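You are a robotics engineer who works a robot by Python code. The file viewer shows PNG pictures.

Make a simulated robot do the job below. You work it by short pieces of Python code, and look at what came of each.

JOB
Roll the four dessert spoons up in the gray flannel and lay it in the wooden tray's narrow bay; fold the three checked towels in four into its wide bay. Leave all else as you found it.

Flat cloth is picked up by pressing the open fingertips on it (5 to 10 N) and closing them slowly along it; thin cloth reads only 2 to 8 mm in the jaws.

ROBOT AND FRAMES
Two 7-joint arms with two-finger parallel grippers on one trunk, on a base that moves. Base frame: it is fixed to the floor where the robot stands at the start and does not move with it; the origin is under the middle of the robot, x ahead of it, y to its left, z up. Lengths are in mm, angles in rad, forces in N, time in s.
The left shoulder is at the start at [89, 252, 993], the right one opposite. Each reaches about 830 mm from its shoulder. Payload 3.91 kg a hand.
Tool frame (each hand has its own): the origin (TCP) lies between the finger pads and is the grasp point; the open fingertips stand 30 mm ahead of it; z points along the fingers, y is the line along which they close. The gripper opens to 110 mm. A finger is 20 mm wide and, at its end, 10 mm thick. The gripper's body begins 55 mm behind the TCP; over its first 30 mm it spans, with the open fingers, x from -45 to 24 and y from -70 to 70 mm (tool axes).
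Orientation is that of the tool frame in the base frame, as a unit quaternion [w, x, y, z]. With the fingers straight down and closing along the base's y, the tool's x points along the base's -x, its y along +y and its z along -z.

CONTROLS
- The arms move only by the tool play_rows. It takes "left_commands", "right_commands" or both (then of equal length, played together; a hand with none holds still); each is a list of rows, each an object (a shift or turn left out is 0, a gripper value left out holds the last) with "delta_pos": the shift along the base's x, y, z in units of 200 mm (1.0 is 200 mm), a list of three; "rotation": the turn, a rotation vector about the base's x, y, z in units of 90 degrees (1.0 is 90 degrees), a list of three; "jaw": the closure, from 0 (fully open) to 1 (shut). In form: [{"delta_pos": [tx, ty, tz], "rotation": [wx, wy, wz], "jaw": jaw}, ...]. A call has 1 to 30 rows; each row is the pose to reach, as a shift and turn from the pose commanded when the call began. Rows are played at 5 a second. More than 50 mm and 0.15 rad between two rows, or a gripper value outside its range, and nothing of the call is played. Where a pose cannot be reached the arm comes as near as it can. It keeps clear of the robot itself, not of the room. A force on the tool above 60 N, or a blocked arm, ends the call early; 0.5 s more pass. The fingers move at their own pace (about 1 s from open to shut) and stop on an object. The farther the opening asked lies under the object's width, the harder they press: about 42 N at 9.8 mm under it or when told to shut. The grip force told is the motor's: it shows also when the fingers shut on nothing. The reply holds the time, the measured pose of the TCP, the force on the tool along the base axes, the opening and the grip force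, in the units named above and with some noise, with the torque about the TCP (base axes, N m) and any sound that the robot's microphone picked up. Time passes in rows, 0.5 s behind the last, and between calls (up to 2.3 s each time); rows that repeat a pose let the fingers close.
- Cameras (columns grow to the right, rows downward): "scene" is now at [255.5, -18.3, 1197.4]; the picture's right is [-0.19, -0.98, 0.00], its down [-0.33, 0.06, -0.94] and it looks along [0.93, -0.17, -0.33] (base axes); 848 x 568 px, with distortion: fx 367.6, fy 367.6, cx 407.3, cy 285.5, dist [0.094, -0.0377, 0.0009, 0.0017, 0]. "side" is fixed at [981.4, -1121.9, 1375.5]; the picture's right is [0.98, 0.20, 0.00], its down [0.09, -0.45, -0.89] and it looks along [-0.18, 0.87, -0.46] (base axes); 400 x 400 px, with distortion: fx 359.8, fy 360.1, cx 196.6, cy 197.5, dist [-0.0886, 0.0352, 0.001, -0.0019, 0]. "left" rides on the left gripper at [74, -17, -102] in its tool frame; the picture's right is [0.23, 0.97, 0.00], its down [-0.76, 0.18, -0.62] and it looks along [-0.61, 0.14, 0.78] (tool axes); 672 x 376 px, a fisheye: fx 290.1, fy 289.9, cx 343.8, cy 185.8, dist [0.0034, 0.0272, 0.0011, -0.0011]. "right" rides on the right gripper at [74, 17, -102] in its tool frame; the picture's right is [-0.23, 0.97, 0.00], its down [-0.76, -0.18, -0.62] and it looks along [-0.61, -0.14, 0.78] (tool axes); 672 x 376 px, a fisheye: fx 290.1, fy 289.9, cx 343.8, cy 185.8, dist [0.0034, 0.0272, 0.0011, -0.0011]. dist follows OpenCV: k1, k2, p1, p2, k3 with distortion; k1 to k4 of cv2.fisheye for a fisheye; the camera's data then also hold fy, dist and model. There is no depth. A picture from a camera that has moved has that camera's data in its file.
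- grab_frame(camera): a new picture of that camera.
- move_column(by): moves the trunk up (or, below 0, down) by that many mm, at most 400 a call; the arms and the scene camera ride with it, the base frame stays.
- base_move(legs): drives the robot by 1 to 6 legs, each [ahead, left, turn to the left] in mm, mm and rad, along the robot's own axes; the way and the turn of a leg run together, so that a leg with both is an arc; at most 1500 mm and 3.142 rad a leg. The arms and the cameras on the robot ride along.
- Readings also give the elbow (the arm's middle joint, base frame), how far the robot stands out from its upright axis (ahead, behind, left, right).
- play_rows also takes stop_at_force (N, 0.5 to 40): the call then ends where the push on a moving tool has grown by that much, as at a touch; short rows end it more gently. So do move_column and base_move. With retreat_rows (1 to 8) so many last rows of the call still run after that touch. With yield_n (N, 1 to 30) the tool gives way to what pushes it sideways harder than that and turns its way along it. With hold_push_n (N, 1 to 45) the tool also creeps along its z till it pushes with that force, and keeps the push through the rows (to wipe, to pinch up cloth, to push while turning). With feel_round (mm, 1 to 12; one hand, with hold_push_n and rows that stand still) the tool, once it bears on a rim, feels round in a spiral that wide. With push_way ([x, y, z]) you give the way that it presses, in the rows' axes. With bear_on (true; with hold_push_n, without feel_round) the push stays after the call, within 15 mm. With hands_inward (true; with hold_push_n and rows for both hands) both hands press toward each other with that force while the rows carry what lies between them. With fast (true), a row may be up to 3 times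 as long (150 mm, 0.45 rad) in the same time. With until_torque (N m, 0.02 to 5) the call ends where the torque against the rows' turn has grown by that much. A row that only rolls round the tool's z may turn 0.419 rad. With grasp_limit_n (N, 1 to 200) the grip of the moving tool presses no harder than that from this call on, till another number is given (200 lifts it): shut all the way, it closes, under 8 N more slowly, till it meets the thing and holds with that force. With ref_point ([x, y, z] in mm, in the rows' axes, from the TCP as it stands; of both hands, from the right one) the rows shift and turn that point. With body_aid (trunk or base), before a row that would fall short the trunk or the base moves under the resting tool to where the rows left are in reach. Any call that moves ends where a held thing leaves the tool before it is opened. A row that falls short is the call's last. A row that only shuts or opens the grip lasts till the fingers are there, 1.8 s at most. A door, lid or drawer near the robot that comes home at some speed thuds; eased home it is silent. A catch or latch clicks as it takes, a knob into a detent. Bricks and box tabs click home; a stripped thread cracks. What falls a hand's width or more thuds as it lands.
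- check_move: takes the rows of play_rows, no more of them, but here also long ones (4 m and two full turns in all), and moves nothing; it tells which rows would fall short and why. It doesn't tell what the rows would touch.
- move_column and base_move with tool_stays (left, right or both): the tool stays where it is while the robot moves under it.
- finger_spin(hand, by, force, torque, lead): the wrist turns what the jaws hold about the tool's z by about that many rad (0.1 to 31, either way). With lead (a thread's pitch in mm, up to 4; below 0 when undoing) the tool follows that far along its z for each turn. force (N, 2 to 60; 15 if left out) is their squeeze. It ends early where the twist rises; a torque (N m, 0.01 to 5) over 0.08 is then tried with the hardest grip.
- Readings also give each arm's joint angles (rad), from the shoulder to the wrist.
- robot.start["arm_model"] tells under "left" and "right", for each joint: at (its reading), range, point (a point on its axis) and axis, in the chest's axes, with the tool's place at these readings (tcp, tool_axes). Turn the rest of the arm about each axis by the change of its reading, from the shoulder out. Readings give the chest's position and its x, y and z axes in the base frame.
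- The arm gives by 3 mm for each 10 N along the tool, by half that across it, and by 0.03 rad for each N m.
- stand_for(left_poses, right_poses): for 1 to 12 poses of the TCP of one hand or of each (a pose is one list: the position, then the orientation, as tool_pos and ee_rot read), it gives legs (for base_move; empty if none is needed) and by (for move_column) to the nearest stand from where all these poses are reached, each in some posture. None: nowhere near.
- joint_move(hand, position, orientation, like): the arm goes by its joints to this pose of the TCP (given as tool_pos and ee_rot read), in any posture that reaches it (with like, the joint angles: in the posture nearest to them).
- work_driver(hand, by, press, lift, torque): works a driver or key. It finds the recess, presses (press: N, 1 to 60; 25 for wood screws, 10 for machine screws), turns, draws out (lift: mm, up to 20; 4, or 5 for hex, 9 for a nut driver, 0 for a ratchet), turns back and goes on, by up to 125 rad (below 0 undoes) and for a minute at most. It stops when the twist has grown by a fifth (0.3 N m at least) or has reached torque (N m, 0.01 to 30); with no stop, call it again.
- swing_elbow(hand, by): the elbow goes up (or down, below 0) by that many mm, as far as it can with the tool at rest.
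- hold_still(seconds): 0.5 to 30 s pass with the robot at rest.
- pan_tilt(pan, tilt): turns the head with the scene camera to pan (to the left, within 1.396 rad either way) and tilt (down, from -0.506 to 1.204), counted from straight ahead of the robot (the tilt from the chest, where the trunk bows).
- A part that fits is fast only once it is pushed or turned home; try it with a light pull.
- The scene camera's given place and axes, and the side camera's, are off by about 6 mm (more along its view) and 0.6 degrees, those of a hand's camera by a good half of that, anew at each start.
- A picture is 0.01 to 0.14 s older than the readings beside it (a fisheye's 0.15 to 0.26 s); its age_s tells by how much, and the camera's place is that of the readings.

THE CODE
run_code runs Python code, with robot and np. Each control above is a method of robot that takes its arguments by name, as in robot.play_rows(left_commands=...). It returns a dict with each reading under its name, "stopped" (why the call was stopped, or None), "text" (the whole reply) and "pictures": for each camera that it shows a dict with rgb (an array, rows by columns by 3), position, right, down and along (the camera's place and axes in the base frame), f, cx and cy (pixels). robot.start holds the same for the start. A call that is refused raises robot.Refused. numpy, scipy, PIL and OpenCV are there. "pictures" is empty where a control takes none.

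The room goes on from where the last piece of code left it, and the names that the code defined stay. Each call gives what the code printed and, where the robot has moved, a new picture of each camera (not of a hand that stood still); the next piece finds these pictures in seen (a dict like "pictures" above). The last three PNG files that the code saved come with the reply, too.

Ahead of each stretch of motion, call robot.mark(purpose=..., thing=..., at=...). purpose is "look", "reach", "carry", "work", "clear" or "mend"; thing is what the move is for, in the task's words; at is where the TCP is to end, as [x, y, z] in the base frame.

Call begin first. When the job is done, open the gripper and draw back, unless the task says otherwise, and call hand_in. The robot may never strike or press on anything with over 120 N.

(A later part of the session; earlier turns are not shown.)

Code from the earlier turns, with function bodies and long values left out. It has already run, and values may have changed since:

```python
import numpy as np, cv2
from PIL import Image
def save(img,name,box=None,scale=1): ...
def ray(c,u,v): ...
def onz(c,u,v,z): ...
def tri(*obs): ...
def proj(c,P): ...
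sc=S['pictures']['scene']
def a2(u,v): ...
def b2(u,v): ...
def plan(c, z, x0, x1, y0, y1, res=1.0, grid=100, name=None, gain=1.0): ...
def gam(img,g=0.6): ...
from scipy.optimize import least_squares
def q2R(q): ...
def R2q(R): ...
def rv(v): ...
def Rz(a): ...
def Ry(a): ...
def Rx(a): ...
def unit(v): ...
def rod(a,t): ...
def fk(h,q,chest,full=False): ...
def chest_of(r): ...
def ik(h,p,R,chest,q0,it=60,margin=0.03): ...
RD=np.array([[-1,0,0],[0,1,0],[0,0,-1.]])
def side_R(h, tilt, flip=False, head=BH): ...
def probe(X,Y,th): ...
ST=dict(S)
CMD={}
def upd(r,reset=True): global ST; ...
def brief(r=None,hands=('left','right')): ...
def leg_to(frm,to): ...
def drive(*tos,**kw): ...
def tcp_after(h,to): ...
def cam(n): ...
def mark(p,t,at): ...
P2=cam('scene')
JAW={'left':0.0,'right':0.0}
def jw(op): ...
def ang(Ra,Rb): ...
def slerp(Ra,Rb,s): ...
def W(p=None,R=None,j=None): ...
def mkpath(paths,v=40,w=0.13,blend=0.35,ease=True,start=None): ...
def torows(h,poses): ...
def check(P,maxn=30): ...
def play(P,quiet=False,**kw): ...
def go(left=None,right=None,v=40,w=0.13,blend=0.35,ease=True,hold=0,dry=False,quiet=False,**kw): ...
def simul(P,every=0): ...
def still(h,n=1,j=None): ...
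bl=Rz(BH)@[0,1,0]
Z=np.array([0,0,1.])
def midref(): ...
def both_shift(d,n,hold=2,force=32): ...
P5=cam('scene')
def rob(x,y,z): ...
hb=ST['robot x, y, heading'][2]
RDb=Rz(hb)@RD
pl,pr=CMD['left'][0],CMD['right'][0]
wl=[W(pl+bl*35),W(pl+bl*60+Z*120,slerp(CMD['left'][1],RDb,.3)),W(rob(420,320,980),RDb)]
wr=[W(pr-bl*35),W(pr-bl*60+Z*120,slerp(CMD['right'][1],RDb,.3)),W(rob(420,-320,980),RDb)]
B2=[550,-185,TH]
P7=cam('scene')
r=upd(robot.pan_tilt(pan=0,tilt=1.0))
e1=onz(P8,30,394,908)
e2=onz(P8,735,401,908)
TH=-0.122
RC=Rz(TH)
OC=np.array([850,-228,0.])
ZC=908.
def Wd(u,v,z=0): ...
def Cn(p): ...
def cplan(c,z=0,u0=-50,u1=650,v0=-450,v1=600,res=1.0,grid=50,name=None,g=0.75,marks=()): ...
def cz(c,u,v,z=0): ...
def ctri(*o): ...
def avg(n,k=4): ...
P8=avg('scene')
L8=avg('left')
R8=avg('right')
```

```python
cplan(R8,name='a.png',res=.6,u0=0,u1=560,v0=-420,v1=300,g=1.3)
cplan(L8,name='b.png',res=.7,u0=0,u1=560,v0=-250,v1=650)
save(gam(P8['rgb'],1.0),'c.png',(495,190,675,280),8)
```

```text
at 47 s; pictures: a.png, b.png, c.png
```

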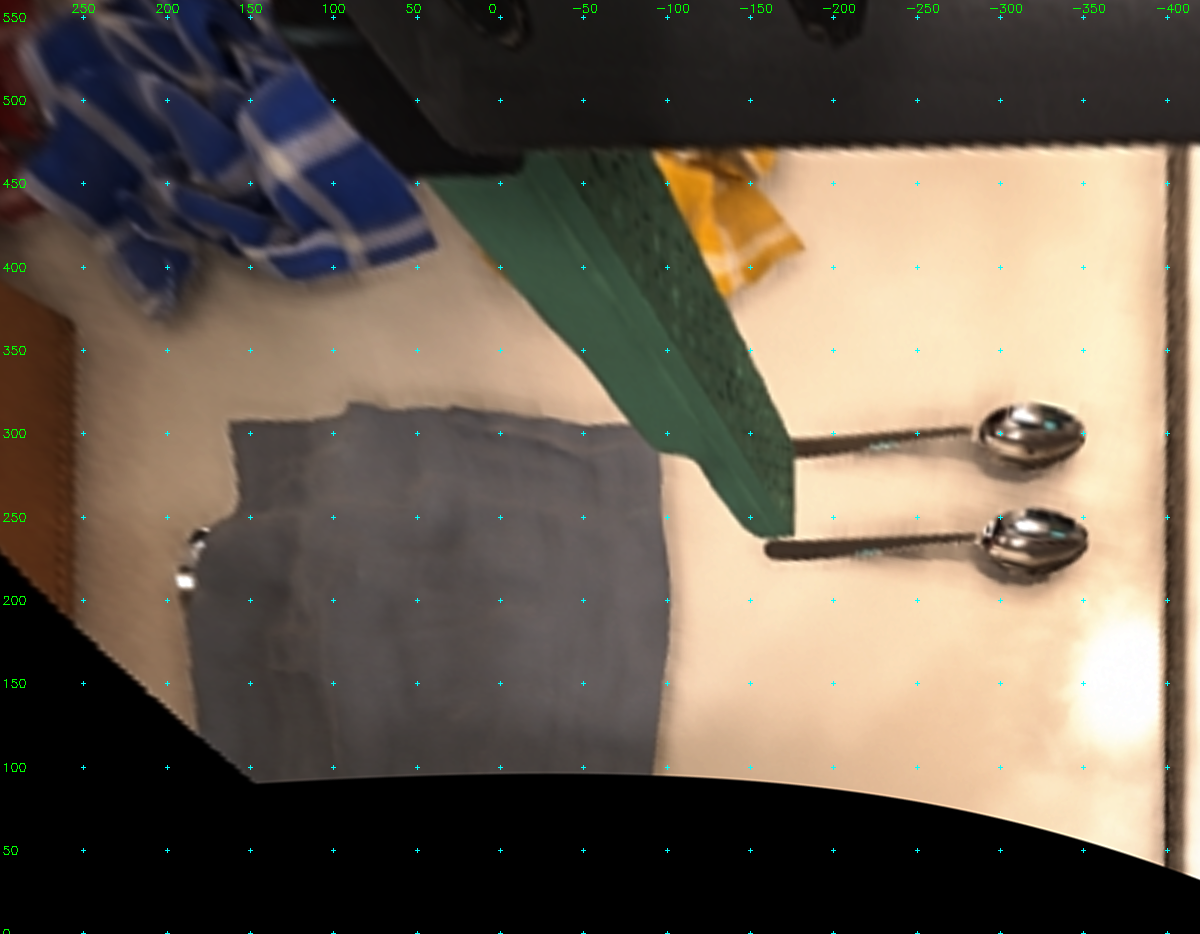

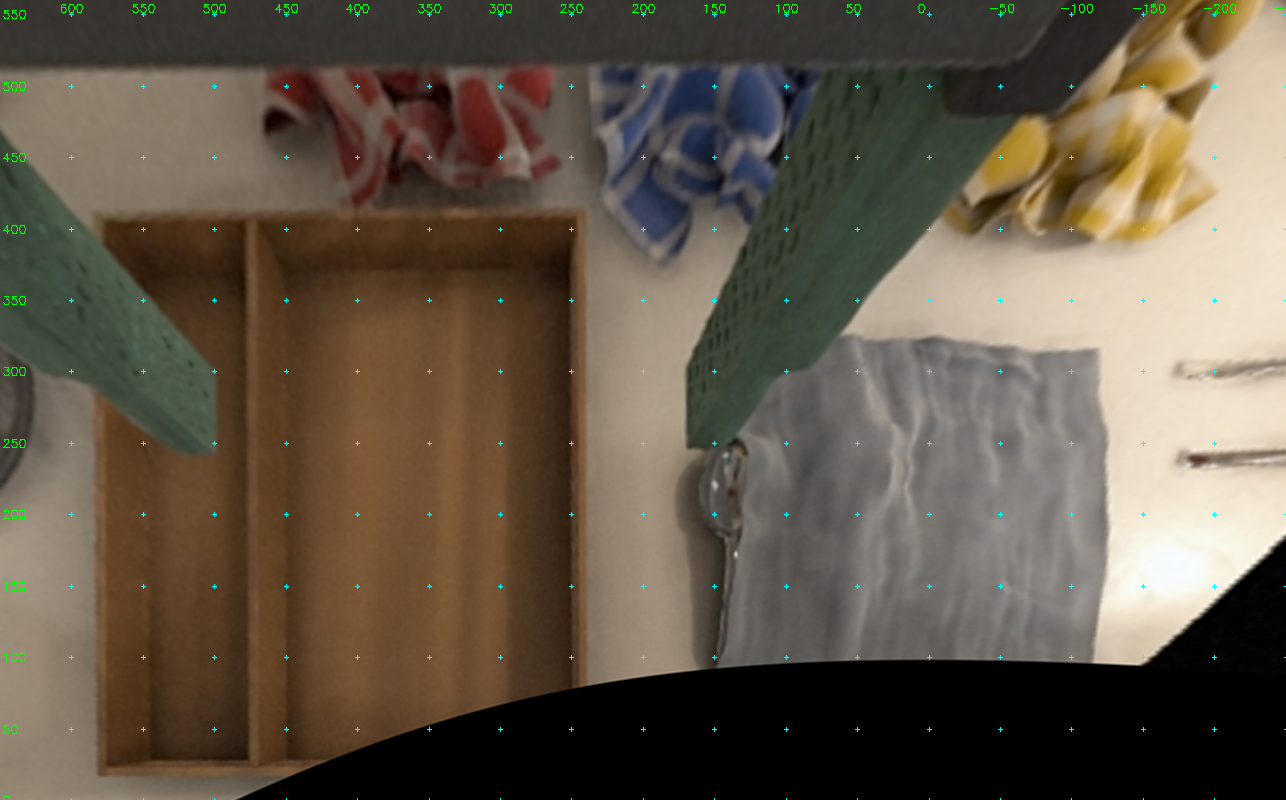

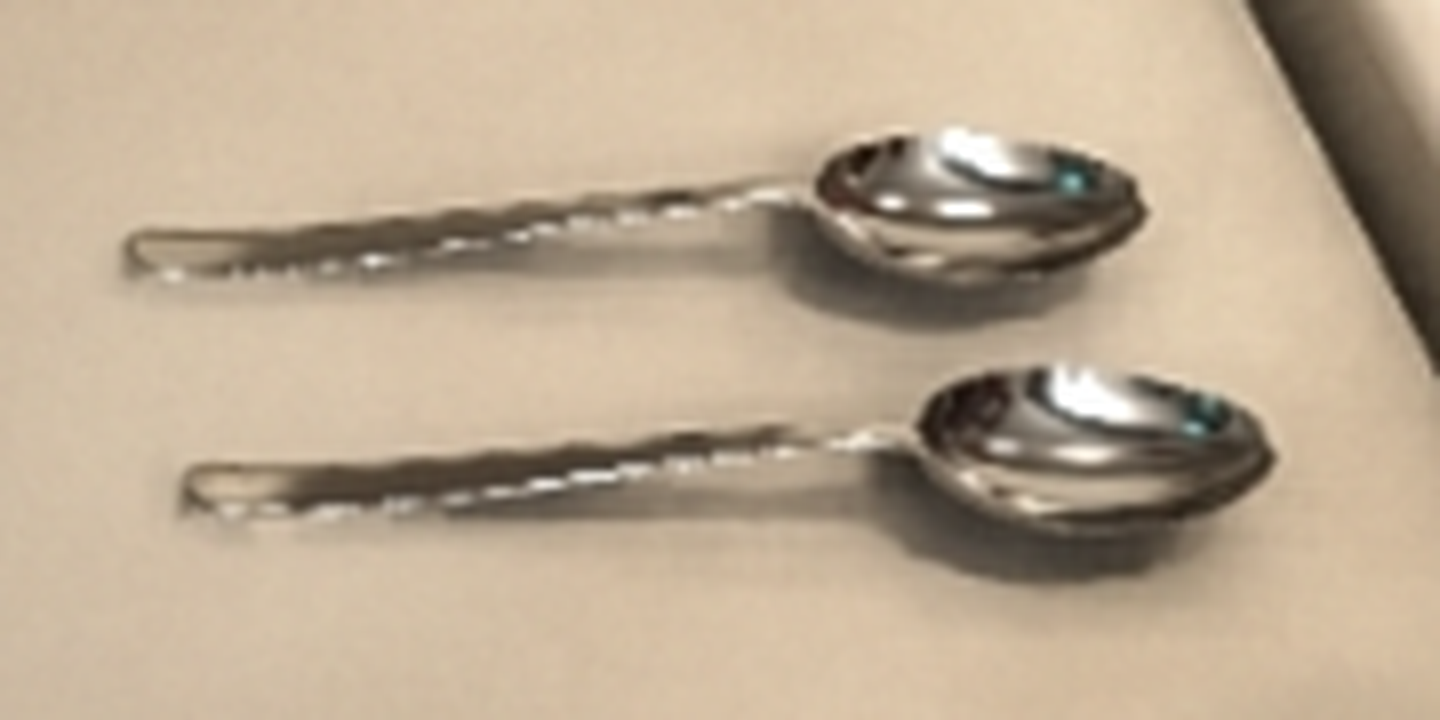

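```python
def finger_lines(h,r=None,op=None):
    r=r or ST;p=np.array(r[h+'_tool_pos']);R=q2R(r[h+'_ee_rot']);op=r[h+'_opening'] if op is None else op;L=[]
    for s in (1,-1):
        y0=s*op/2;y1=s*(op/2+10)
        c=[(-10,y0,30),(10,y0,30),(10,y1,30),(-10,y1,30)]
        for i in range(4):
            L.append((c[i],c[(i+1)%4]));L.append((c[i],(c[i][0],c[i][1],0)))
    return [(p+R@np.array(a),p+R@np.array(b)) for a,b in L]
def view(c,box,sc_,lines=(),pts=(),g=0.8,name=None,ticks=0):
    im=np.array(Image.fromarray(gam(c['rgb'],g)).crop(box).resize((int((box[2]-box[0])*sc_),int((box[3]-box[1])*sc_)),Image.BICUBIC))
    f=lambda P:tuple(int(round(x)) for x in (proj(c,P)[0]-box[:2]+.5)*sc_-.5)
    for a,b in lines: cv2.line(im,f(a),f(b),(255,0,255),1,cv2.LINE_AA)
    for a in pts: cv2.circle(im,f(a),4,(255,0,0),1,cv2.LINE_AA)
    if ticks:
        for x in range(int(np.ceil(box[0]/ticks)*ticks),box[2],ticks):
            X=int((x-box[0]+.5)*sc_);cv2.line(im,(X,0),(X,6),(0,255,0),1);cv2.putText(im,str(x),(X-12,18),0,.4,(0,255,0),1)
        for y in range(int(np.ceil(box[1]/ticks)*ticks),box[3],ticks):
            Y=int((y-box[1]+.5)*sc_);cv2.line(im,(0,Y),(6,Y),(0,255,0),1);cv2.putText(im,str(y),(8,Y+4),0,.4,(0,255,0),1)
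    if name: Image.fromarray(im).save(name)
    return im
fl=finger_lines('left');fr=finger_lines('right')
Image.fromarray(np.vstack([view(L8,(170,80,510,210),4,fl),view(R8,(170,80,510,210),4,fr)])).save('a.png')
Image.fromarray(np.hstack([view(P8,(60,90,160,190),6,fl),view(P8,(690,90,790,190),6,fr)])).save('b.png')
```

```text
at 47 s; pictures: a.png, b.png
```

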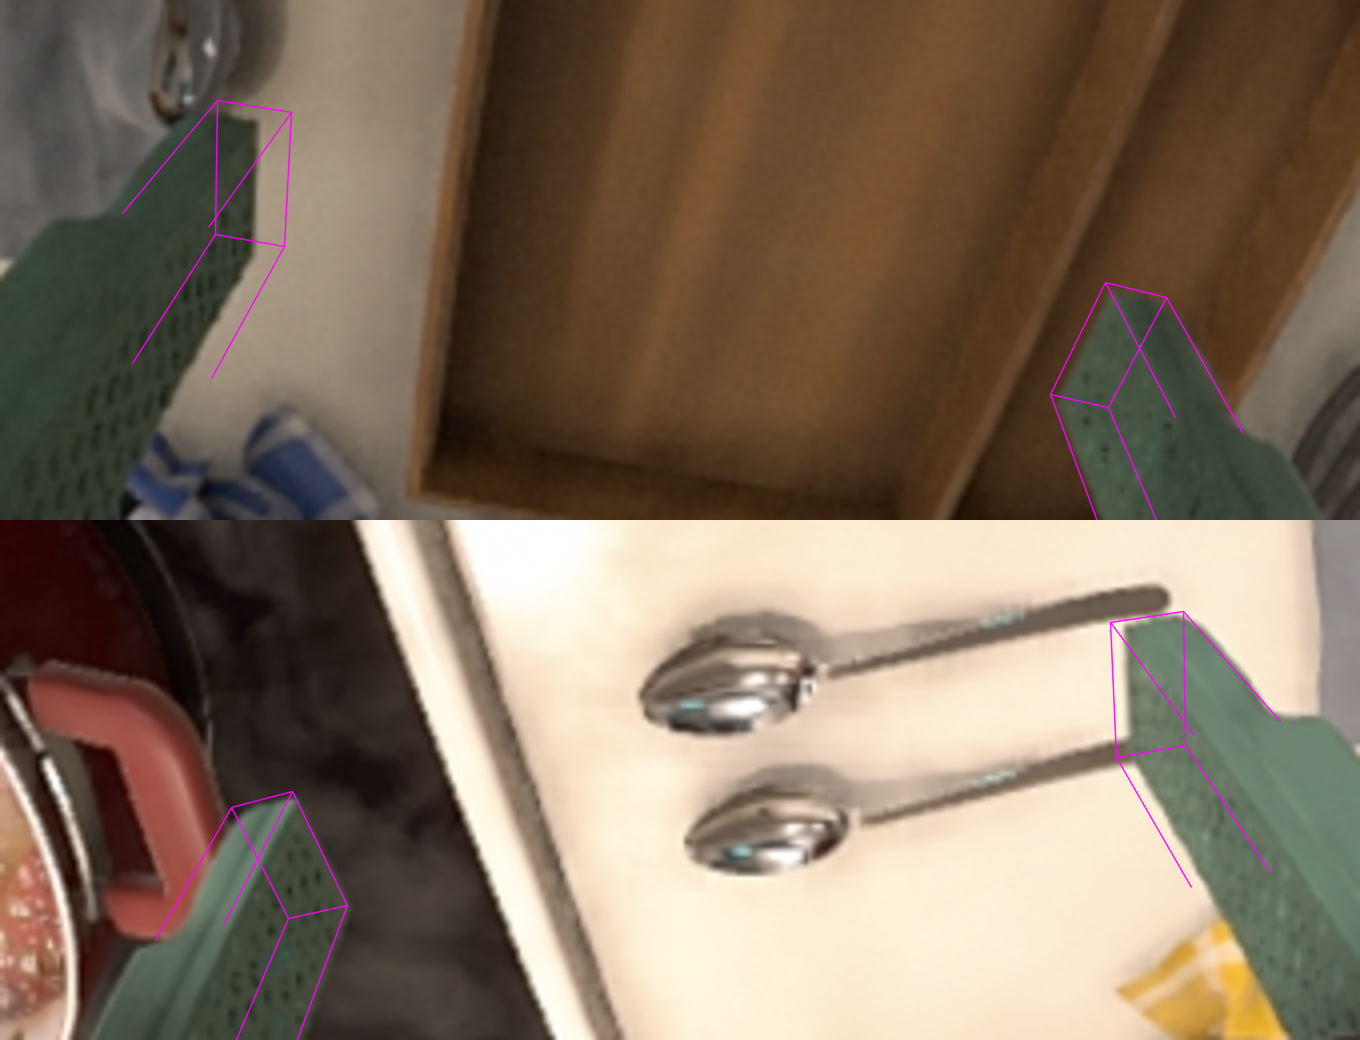

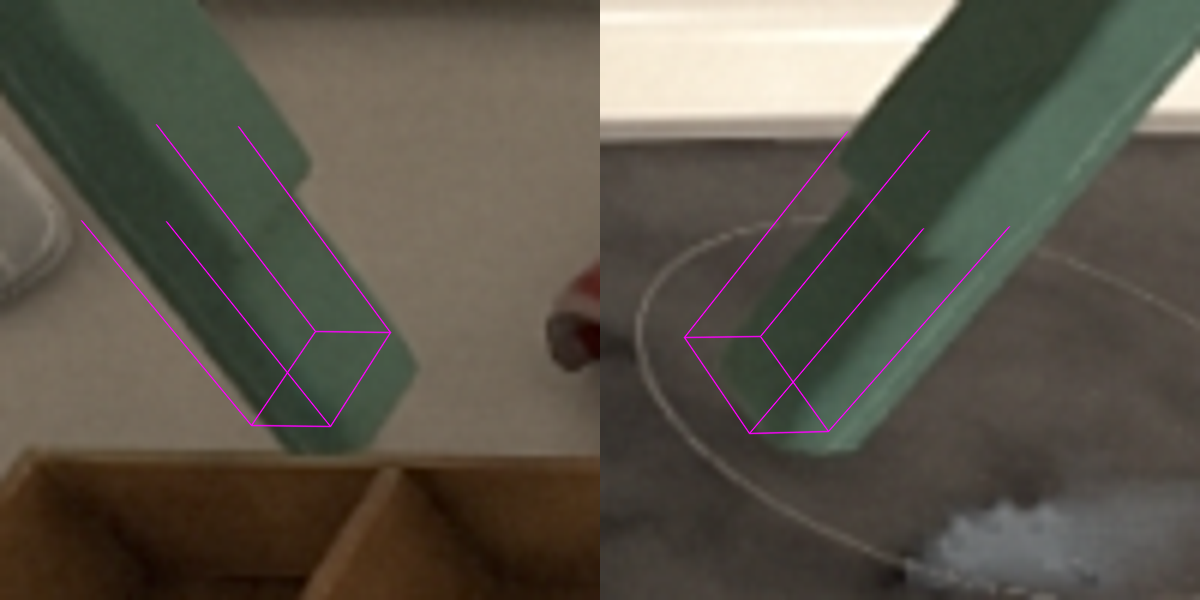

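```python
def corr(c,x):
    R=np.array([c['right'],c['down'],c['along']]).T;Rn=R@rv(x[3:6]);d=dict(c)
    d['position']=np.array(c['position'])+R@x[:3];d['right'],d['down'],d['along']=Rn.T;return d
def pp(c,px,res,u1,v1,z=908.): return proj(c,OC+RC@[u1-px[1]*res,v1-px[0]*res,0]+[0,0,z])[0]
RAW={'scene':P8,'left':L8,'right':R8}
OBS=[]  # (name,camera kind,raw cam,pixel,sigma)
for n,px in dict(ffr=(942,466),ffl=(603,467),sa=(1021,570),sb=(1019,489),ba=(1290,553),bb=(1287,468),blue=(761,329),yel=(1052,331),tfr=(444,320),tfl=(5,321),div=(143,325),tfrb=(477,388)).items(): OBS.append((n,'scene',P8,pp(P8,px,.75,650,600),.8))
for n,px in dict(ffr=(659,422),ffl=(229,422),sa=(764,549),ba=(1088,540),bb=(1085,437),blue=(437,245),yel=(806,248),tfrb=(76,320)).items(): OBS.append((n,'right',R8,pp(R8,px,.6,560,300),.8))
for n,px in dict(ffr=(1100,349),sa=(1180,460),sb=(1175,370),yel=(1218,188),tfr=(586,209),tfl=(95,212),div=(252,217)).items(): OBS.append((n,'left',L8,pp(L8,px,.7,560,650),.8))
def zp(px,box,s): return np.array(box)+(np.array(px)+.5)/s-.5
def tp(h,t,r=None): r=r or ST;return np.array(r[h+'_tool_pos'])+q2R(r[h+'_ee_rot'])@np.array(t,float)
FIX=[] # (kind,cam,world point,pixel,sigma,dir of opening)
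def addfix(kind,c,h,t,px,s,r=None):
    r=r or ST;FIX.append((kind,c,tp(h,t,r),np.array(px,float),s,q2R(r[h+'_ee_rot'])[:,1]*np.sign(t[1])))
for t,px in (((10,-55,30),(258,122)),((-10,-55,30),(254,252)),((10,55,30),(1109,287)),((-10,55,30),(1053,397))): addfix('left',L8,'left',t,zp(px,(170,80),4),.7)
for t,px in (((10,-55,30),(292,274)),((-10,-55,30),(347,388)),((10,55,30),(1125,108)),((-10,55,30),(1131,240))): addfix('right',R8,'right',t,zp(px,(170,80),4),.7)
for t,px in (((-10,-65,30),(420,368)),((10,-65,30),(365,457)),((10,-55,30),(290,457))): addfix('scene',P8,'left',t,zp(px,(60,90),6),4)
for t,px in (((-10,65,30),(117,362)),((10,65,30),(180,452)),((10,55,30),(857,450))[:1]+((257,450),)): addfix('scene',P8,'right',t,zp(px,(690,90),6),4)
CAL={k:np.zeros(6) for k in RAW};ZPRI={'ffr':(2.5,1.5),'ffl':(2.5,1.5),'sa':(2,1),'sb':(2,1),'tfrb':(0,1)};ZMEAS=[]
def solve_cal():
    names=sorted(set(o[0] for o in OBS));ks=['scene','left','right']
    p0=[tri(*[(o[2],*o[3]) for o in OBS if o[0]==n])[0] for n in names]
    def f(x):
        cal={k:x[6*i:6*i+6] for i,k in enumerate(ks)};zc=x[18];do=x[19];Pn=dict(zip(names,x[20:].reshape(-1,3)));r=[do/.7]
        for k in ks: r+=list(cal[k]/([4,4,7,.007,.007,.007] if k=='scene' else [2.5,2.5,4,.006,.006,.006]))
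        for n,k,c,px,s in OBS: r+=list((proj(corr(c,cal[k]),Pn[n])[0]-px)/s)
        for k,c,Pw,px,s,dy in FIX: r+=list((proj(corr(c,cal[k]),Pw+dy*do)[0]-px)/s)
        for n,(z,s) in ZPRI.items():
            if n in Pn: r.append((Pn[n][2]-zc-z)/s)
        for z,s in ZMEAS: r.append((zc-z)/s)
        return np.array(r)
    sol=least_squares(f,np.r_[np.zeros(18),910,0,np.ravel(p0)],x_scale='jac',loss='soft_l1');x=sol.x
    for i,k in enumerate(ks): CAL[k]=x[6*i:6*i+6];print(k,CAL[k][:3].round(1),np.degrees(CAL[k][3:]).round(2))
    print('zc',x[18].round(1),'dopen',x[19].round(2),'rms',np.sqrt(np.mean(sol.fun**2)).round(2))
    return x[18],dict(zip(names,x[20:].reshape(-1,3)))
zc,PT=solve_cal()
for n,p in PT.items(): print(n,(Cn(p)+[0,0,908-zc]).round(1))
```

```text
scene [-3.7 -2.1  1.6] [ 0.35 -0.04  0.09]
left [ 1.3 -0.2  3.2] [0.42 0.07 0.66]
right [-0.3 -1.  -0.3] [-0.22 -0.19 -0.17]
zc 909.9 dopen 1.16 rms 0.53
ba [ 229.2 -352.3   13.1]
bb [ 289.8 -350.4   13.1]
blue [4.101e+02 3.320e+01 1.000e-01]
div [360.2 448.9  45. ]
ffl [302.4 151.2   3.1]
ffr [ 301.7 -101.7    4.4]
sa [ 227.9 -161.5    1.5]
sb [ 288.2 -159.3    1.6]
tfl [367.  546.5  42.1]
tfr [365.9 246.8  42. ]
tfrb [3.652e+02 2.467e+02 1.000e-01]
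yel [ 4.099e+02 -1.860e+02 -3.000e-01]
at 47 s; pictures: none, as the robot has not moved
```

```python
ZC=910.
def cam(n):
    c=robot.grab_frame(camera=n)['pictures'][n]
    if n in CAL:
        raw=c;c=corr(c,CAL[n]);c['raw']=raw
    return c
def Rt(yaw=0,pitch=0,roll=0):
    """fingers down; yaw about up (deg); pitch>0 tips the fingers away from the robot (+u); roll>0 tips them to the left (+v)"""
    return RC@Ry(-np.radians(pitch))@Rx(np.radians(roll))@Rz(np.radians(yaw))@RD
def T(u,v,z,R,op=None):
    """waypoint by the point midway between the fingertips' ends, in counter axes"""
    return W(Wd(u,v,z)-R[:,2]*30,R,None if op is None else jw(op))
def tip(h,r=None): return Cn(tp(h,(0,0,30),r)).round(1)
def brief(r=None,hands=('left','right')):
    r=r or ST
    print('t',r.get('time_s'),'stopped:',r.get('stopped'))
    for h in hands:
        if h+'_tool_pos' not in r: continue
        R=RC.T@q2R(r[h+'_ee_rot'])
        print(' ',h,'tip',tip(h,r),'z',R[:,2].round(2),'y',R[:,1].round(2),'F',(RC.T@r[h+'_contact_force']).round(1),'open',r[h+'_opening'],'grip',r[h+'_finger_force'],'q',np.round(r[h+'_joint angles'],2).tolist(),'elb',Cn(r[h+'_elbow']).round())
    known=('time_s','left_','right_','trunk travel','robot x','stands out','chest ','head pan','left joints allow','right joints allow')
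    for l in r.get('text','').split('\n'):
        if l and not l.startswith(known): print('  >>',l)
def simul(P,every=0):
    ch=chest_of(ST)
    for h,l in P.items():
        q=np.array(ST[h+'_joint angles']);worst=0;E=[]
        for i,(p,R,j) in enumerate(l):
            q,ep,er,pts=ik(h,p,R,ch,q);worst=max(worst,ep+er*200);E.append(Cn(pts[3]))
        E=np.array(E);print(' sim',h,'worst',round(worst,1),'q end',q.round(2).tolist(),'elbow end',E[-1].round(),'elbow box',E.min(0).round(),E.max(0).round())
upd(ST)
Rs=Rt(-90)
w=[T(200,-268,130,Rt(-70),45),T(228,-261,50,Rs,36)]
P=go(right=w,dry=True)
```

```text
check 14 rows: every row is in reach
 sim right worst 0.3 q end [1.82, 0.84, -1.48, 1.72, -1.64, 1.6, -0.69] elbow end [   8. -478.  263.] elbow box [ -43. -520.  263.] [   8. -478.  326.]
at 47 s; pictures: scene, side
```

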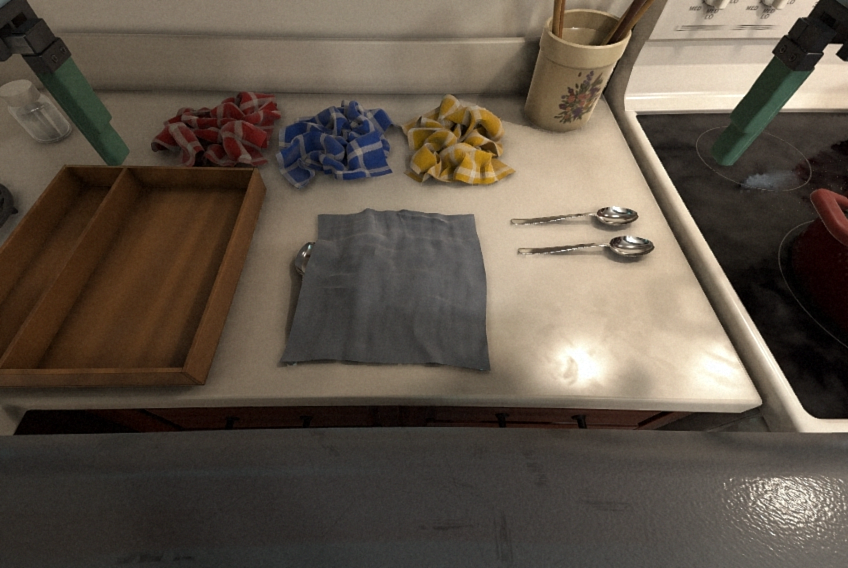

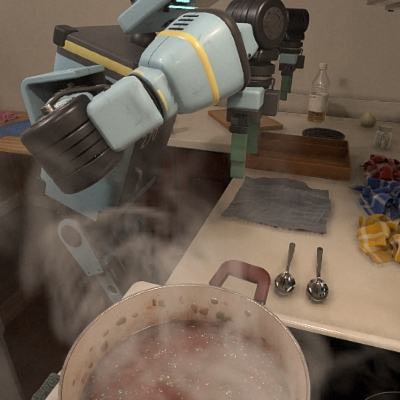

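```python
r=robot.grab_frame(camera='scene');print(r['text'][:1500]);print(CMD['right'][0],JAW,ZC,CAL)
```

```text
taken
[ 945.5 -549.6 1179.4] {'left': 0.0, 'right': 0.0} 910.0 {'scene': array([-3.74095537e+00, -2.13197732e+00,  1.55260922e+00,  6.11923157e-03,
       -6.64323628e-04,  1.52891888e-03]), 'left': array([ 1.34561829e+00, -1.67018529e-01,  3.22860005e+00,  7.38422385e-03,
        1.27384693e-03,  1.14749507e-02]), 'right': array([-0.3405907 , -0.96971361, -0.33171926, -0.00379453, -0.003346  ,
       -0.00290157])}
at 47 s; pictures: none, as the robot has not moved
```

```python
mark('reach','dessert spoon',Wd(228,-261,35))
r=go(right=w,hold=1)
R9=avg('right',3);P9=avg('scene',3)
cplan(R9,z=9,u0=150,u1=360,v0=-400,v1=-130,res=.25,grid=20,name='a.png',g=1.1)
view(P9,(480,150,700,300),5,finger_lines('right'),name='b.png')
```

```text
t 50.0 stopped: None
  right tip [ 227.8 -261.2   50. ] z [ 0.  0. -1.] y [ 1. -0.  0.] F [-0.4 -0.5  0.1] open 37.1 grip 0.1 q [1.92, 0.84, -1.61, 1.72, -1.58, 1.52, -0.69] elb [   8. -479.  284.]
at 50 s; pictures: scene, right, side, a.png, b.png
```

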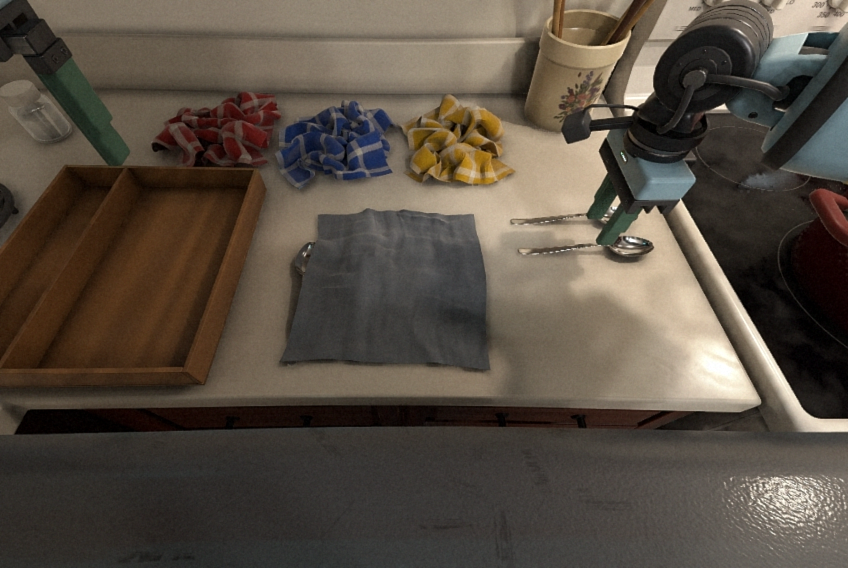

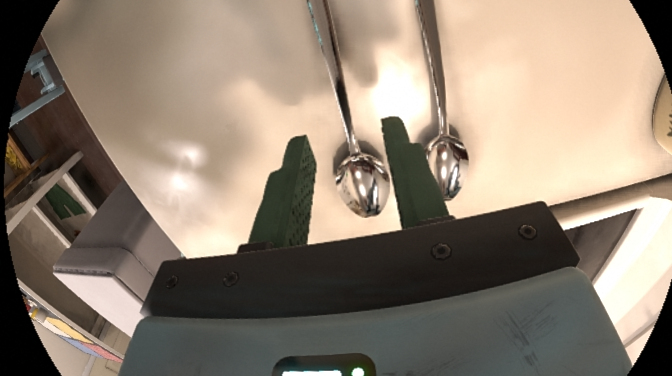

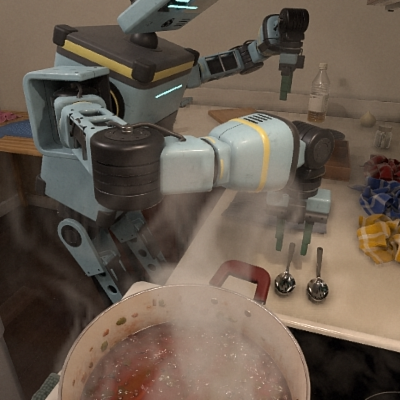

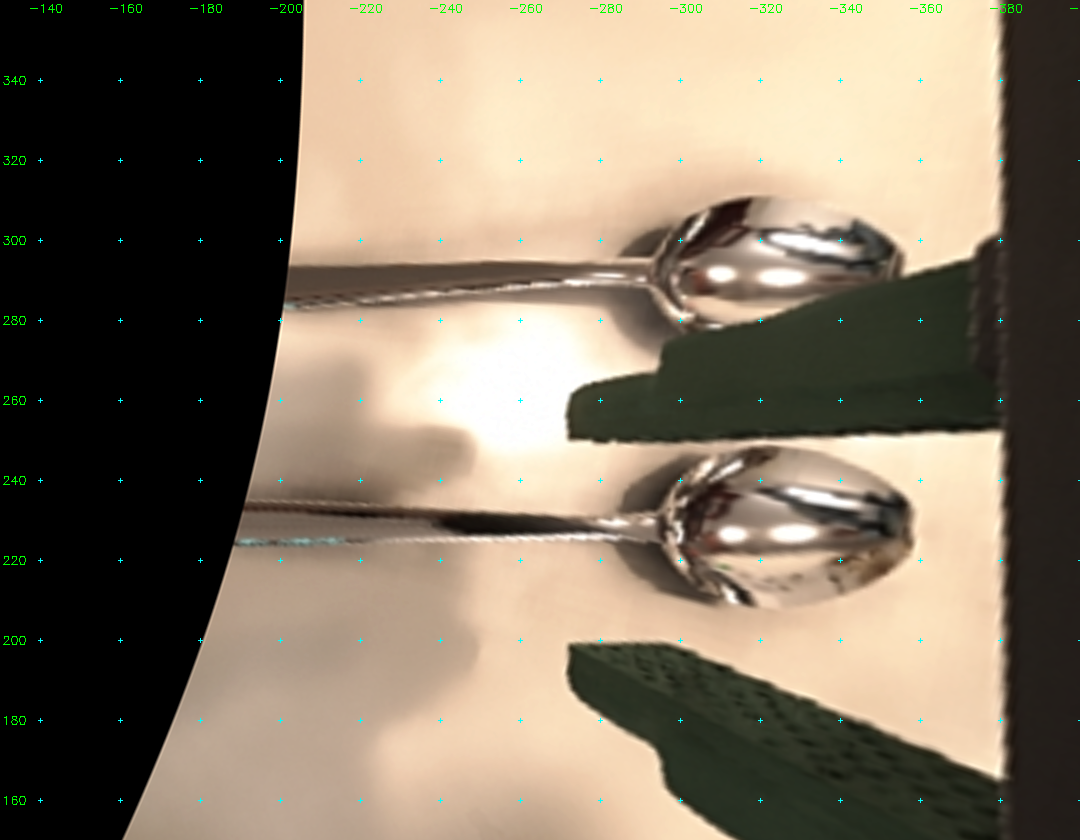

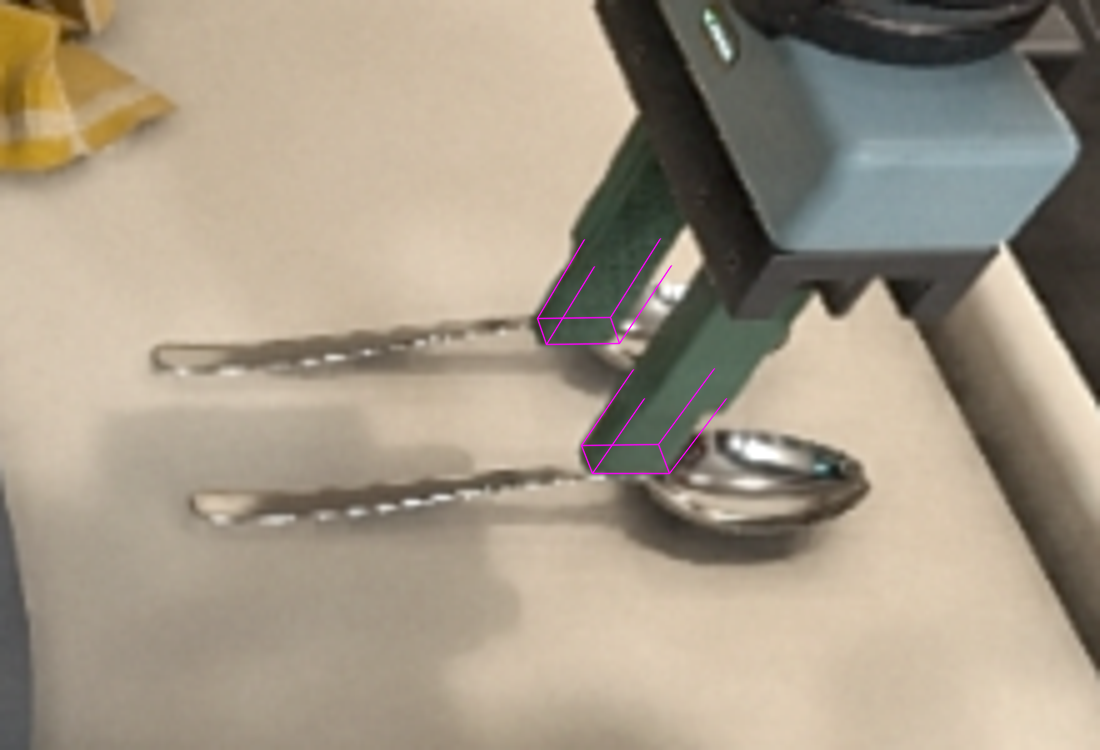

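```python
def grip(h,op=0,n=1,**kw):
    return play({h:still(h,n,jw(op))},**kw)
mark('reach','dessert spoon',Wd(228.5,-262,34))
r=go(right=[T(228.5,-262,4,Rs,30)],v=25)
r=grip('right',0,1,grasp_limit_n=25)
```

```text
t 51.0 stopped: None
  right tip [ 227.9 -261.9    4.9] z [ 0.  0. -1.] y [ 1. -0.  0.] F [-8.3  2.3  3.2] open 31.1 grip 2.3 q [1.84, 0.84, -1.64, 1.7, -1.64, 1.45, -0.7] elb [   9. -476.  264.]
t 52.2 stopped: None
  right tip [ 228.3 -261.9    4.1] z [ 0. -0. -1.] y [1. 0. 0.] F [-0.1 -0.   0.3] open 1.4 grip 42.0 q [1.84, 0.83, -1.64, 1.7, -1.65, 1.45, -0.7] elb [   9. -476.  264.]
  >> heard: thud, thud
at 52 s; pictures: scene, right, side
```

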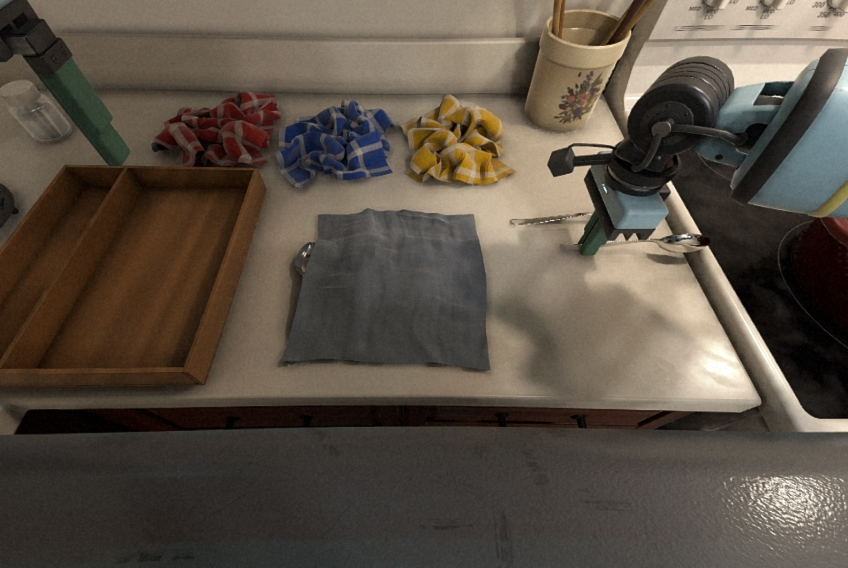

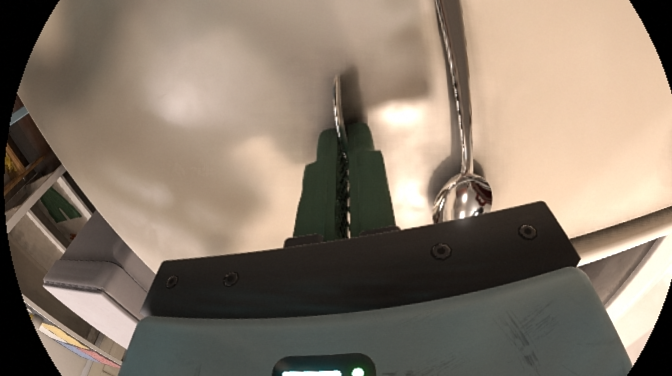

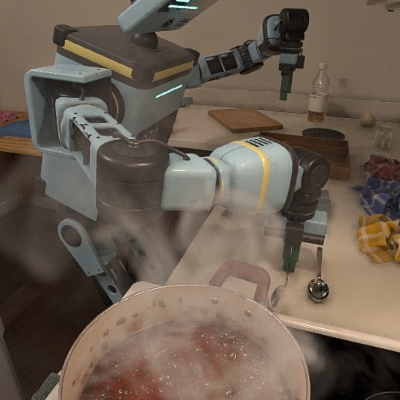

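```python
R10=avg('right',3);P10=avg('scene',3)
view(R10,(270,40,510,260),5,finger_lines('right'),name='a.png',g=.8)
view(P10,(540,180,740,290),7,finger_lines('right'),name='b.png')
view(avg('side',6),(240,220,350,320),9,name='c.png')
print(r['text'])
```

```text
time_s: 52.2
left_tool_pos: [1020.7, 56.1, 1180.5]
left_ee_rot: [-0.006, 0.058, 0.998, 0.004]
left_contact_force: [0.4, -0.5, 0.2]
left_mean force: [0.43, -0.6, 0.13]
left_wrist_torque: [0.06, 0.05, -0.01]
left_opening: 110.0
left_finger_force: 0.1
left_joint angles: [2.07, 1.002, -1.206, 1.932, -1.297, 2.005, -2.131]
left_elbow: [877.0, 291.9, 1236.9]
right_tool_pos: [1044.7, -515.7, 944.1]
right_ee_rot: [0.001, 0.748, 0.663, 0.0]
right_contact_force: [-0.1, 0.0, 0.3]
right_mean force: [-0.2, -0.36, 0.01]
right_wrist_torque: [0.03, 0.01, -0.02]
right_opening: 1.4
right_finger_force: 42.0
right_joint angles: [1.836, 0.834, -1.637, 1.702, -1.646, 1.449, -0.698]
right_elbow: [801.0, -701.8, 1173.9]
right joints allow a turn about the tool's z of: [3.665, -2.269]
trunk travel left (down, up): [-453.0, 61.0]
robot x, y, heading: [571.1, -196.6, -0.127]
stands out: [560.0, 280.0, 590.0, 550.0]
chest position: [598.0, -195.0, 1203.1]
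chest axes: [[0.9324, -0.1142, -0.343], [0.1215, 0.9926, 0.0], [0.3404, -0.0417, 0.9393]]
head pan, tilt: [0.0, 1.0]
heard: thud, thud
at 52 s; pictures: a.png, b.png, c.png
```

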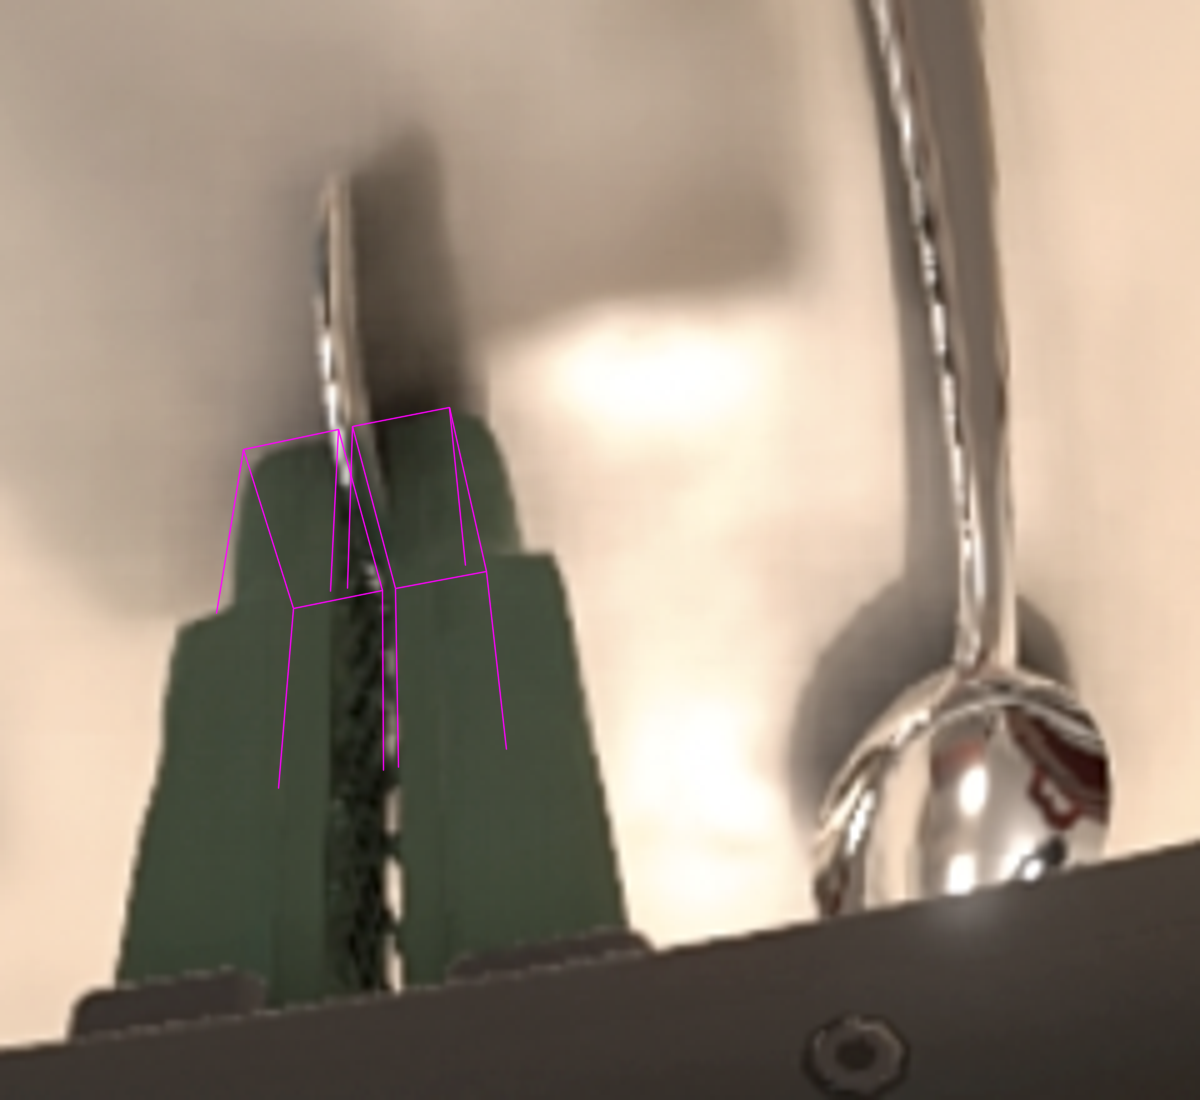

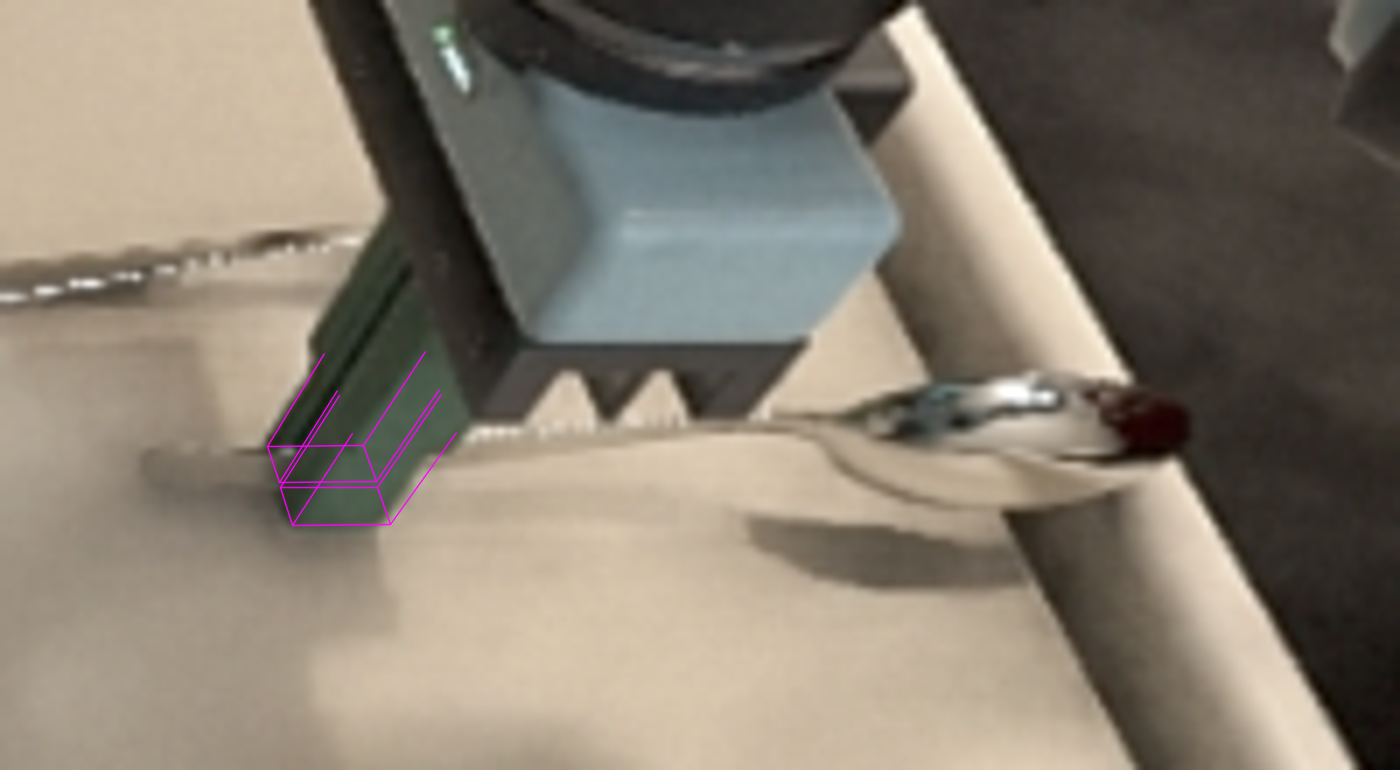

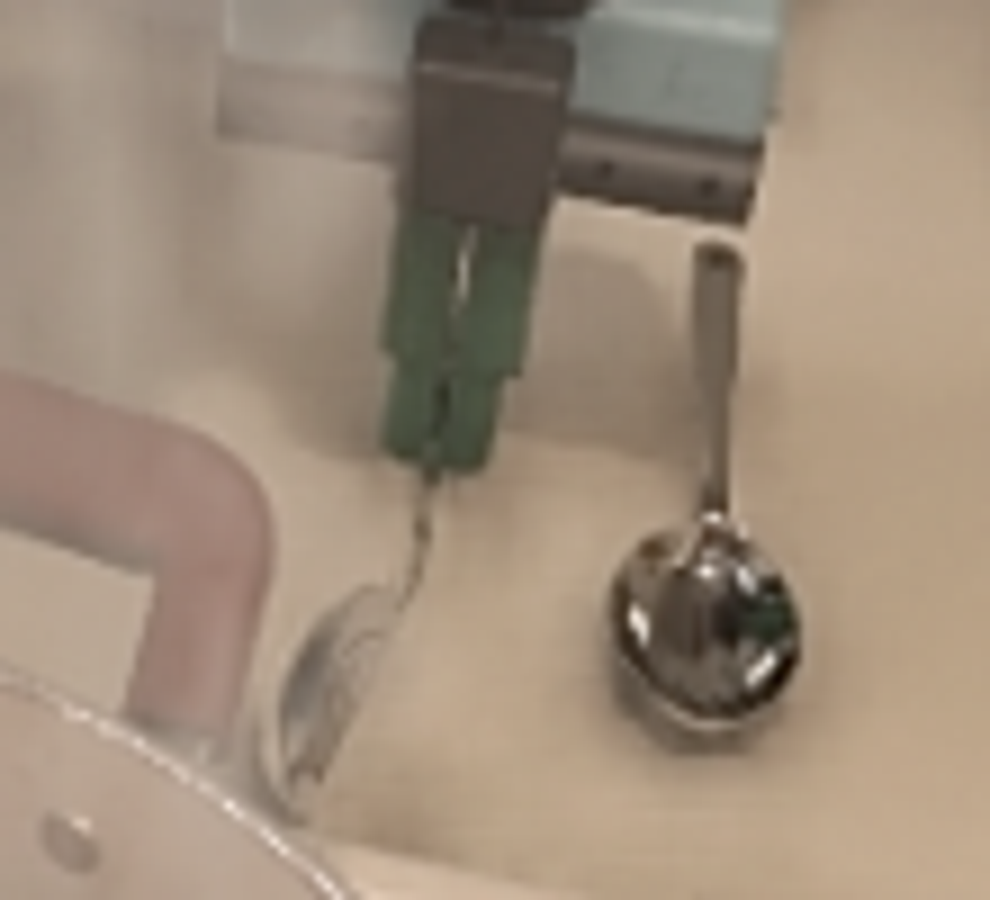

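```python
print('end',ctri((P10,*zp((143,465),(540,180),7)),(R10,*zp((335,175),(270,40),5))))
for z in (15,20,25,30): print(z,'tip',cz(P10,*zp((1190,420),(540,180),7),z),'neck',cz(P10,*zp((800,422),(540,180),7),z),'bottom',cz(P10,*zp((1000,508),(540,180),7),z-8))
sd3=cam('side')
print('side-scene tip',ctri((P10,*zp((1190,420),(540,180),7)),(sd3,*zp((305,805),(240,220),9))))
print('side B tip',Cn(onz(sd3,*zp((712,722),(240,220),9),923)).round(1))
print(ctri((P10,*zp((1190,420),(540,180),7)),(sd3,*zp((305,805),(240,220),9))))
```

```text
end (array([ 233.6, -225.2,    4.5]), [0.5, 0.5])
15 tip [ 234.8 -430.7   15. ] neck [ 235.2 -354.3   15. ] bottom [ 218.3 -392.1    7. ]
20 tip [ 230.6 -425.7   20. ] neck [ 231.  -350.1   20. ] bottom [ 214.4 -387.5   12. ]
25 tip [ 226.4 -420.6   25. ] neck [ 226.8 -345.9   25. ] bottom [ 210.5 -383.    17. ]
30 tip [ 222.3 -415.5   30. ] neck [ 222.7 -341.8   30. ] bottom [ 206.6 -378.5   22. ]
side-scene tip (array([ 219.7, -414.2,   31.3]), [1.3, 1.3])
side B tip [ 292.2 -348.5   13. ]
(array([ 219.7, -414.2,   31.3]), [1.3, 1.3])
at 52 s; pictures: none, as the robot has not moved
```

```python
def CW(d): return RC@np.array(d,float)
def frame(a,n):
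    a=unit(a);n=unit(np.array(n)-a*np.dot(n,a));return np.array([a,np.cross(n,a),n]).T
def obj_in_tool(h,p,F):
    pt,Rr=np.array(ST[h+'_tool_pos']),q2R(ST[h+'_ee_rot']);return Rr.T@(p-pt),Rr.T@F
def tool_for(o,p,F):
    Rr=F@o[1].T;return p-Rr@o[0],Rr
e=Wd(233.6,-225.2,4.5);t=Wd(221,-414.5,31)
oA=obj_in_tool('right',e,frame(t-e,CW([1,0,0])))
pA,RA=tool_for(oA,Wd(76,-13,13),frame(CW([190,0,11]),CW([0,np.sin(.87),np.cos(.87)])))
print('tip',Cn(pA+RA[:,2]*30),(RC.T@RA).round(2))
for t_ in [(10,16,30),(-10,16,30),(10,-16,30),(-10,-16,30),(24,-70,-55),(-45,-70,-55),(-45,-85,-85)]: print(t_,Cn(pA+RA@t_).round())
p0,R0_=CMD['right']
w=[W(p0+Z*45+CW([0,15,0])),W(pA+Z*55+CW([10,-40,0]),slerp(R0_,RA,.9)),W(pA,RA)]
P=go(right=w,dry=True)
```

```text
tip [112.85521798 -11.67768714   9.06601258] [[-0.99 -0.1  -0.09]
 [-0.14  0.76  0.63]
 [ 0.    0.64 -0.77]]
(10, 16, 30) [101.  -1.  19.]
(-10, 16, 30) [121.   2.  19.]
(10, -16, 30) [105. -25.  -1.]
(-10, -16, 30) [124. -22.  -1.]
(24, -70, -55) [ 104. -122.   30.]
(-45, -70, -55) [ 173. -112.   29.]
(-45, -85, -85) [ 177. -143.   43.]
check 17 rows: every row is in reach
 sim right worst 0.0 q end [1.58, 0.69, -1.51, 2.0, -1.54, 0.91, -2.09] elbow end [  25. -439.  197.] elbow box [  -0. -486.  197.] [  25. -439.  281.]
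at 52 s; pictures: scene, side
```

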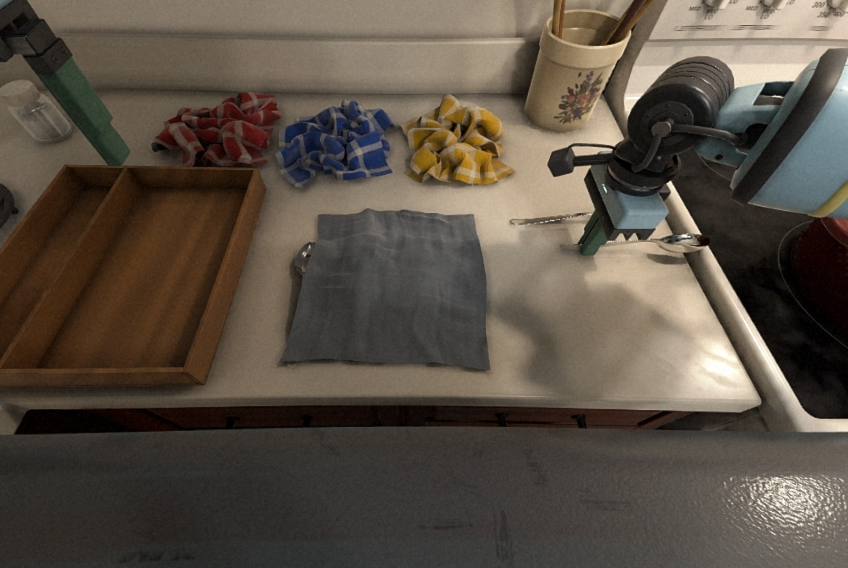

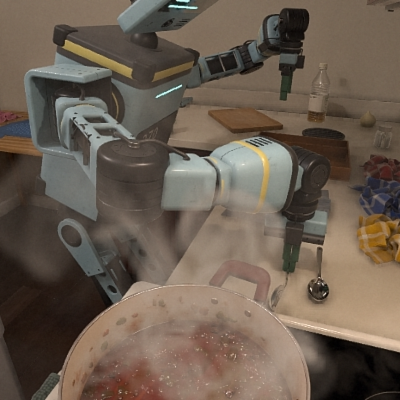

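```python
pA2=pA+Z*4
mark('carry','dessert spoon',pA2)
w=[W(p0+Z*45+CW([0,15,0])),W(pA2+Z*55+CW([10,-40,0]),slerp(R0_,RA,.9)),W(pA2,RA)]
r=go(right=w,hold=1)
R11=avg('right',2);P11=avg('scene',2)
view(P11,(300,190,620,390),4,name='a.png')
```

```text
t 56.1 stopped: None
  right tip [112.1 -11.4  13.1] z [-0.09  0.64 -0.76] y [-0.1   0.76  0.64] F [-0.1 -1.8 -0.2] open 1.4 grip 25.9 q [1.59, 0.7, -1.51, 2.01, -1.53, 0.91, -2.09] elb [  26. -440.  200.]
at 56 s; pictures: scene, right, side, a.png
```

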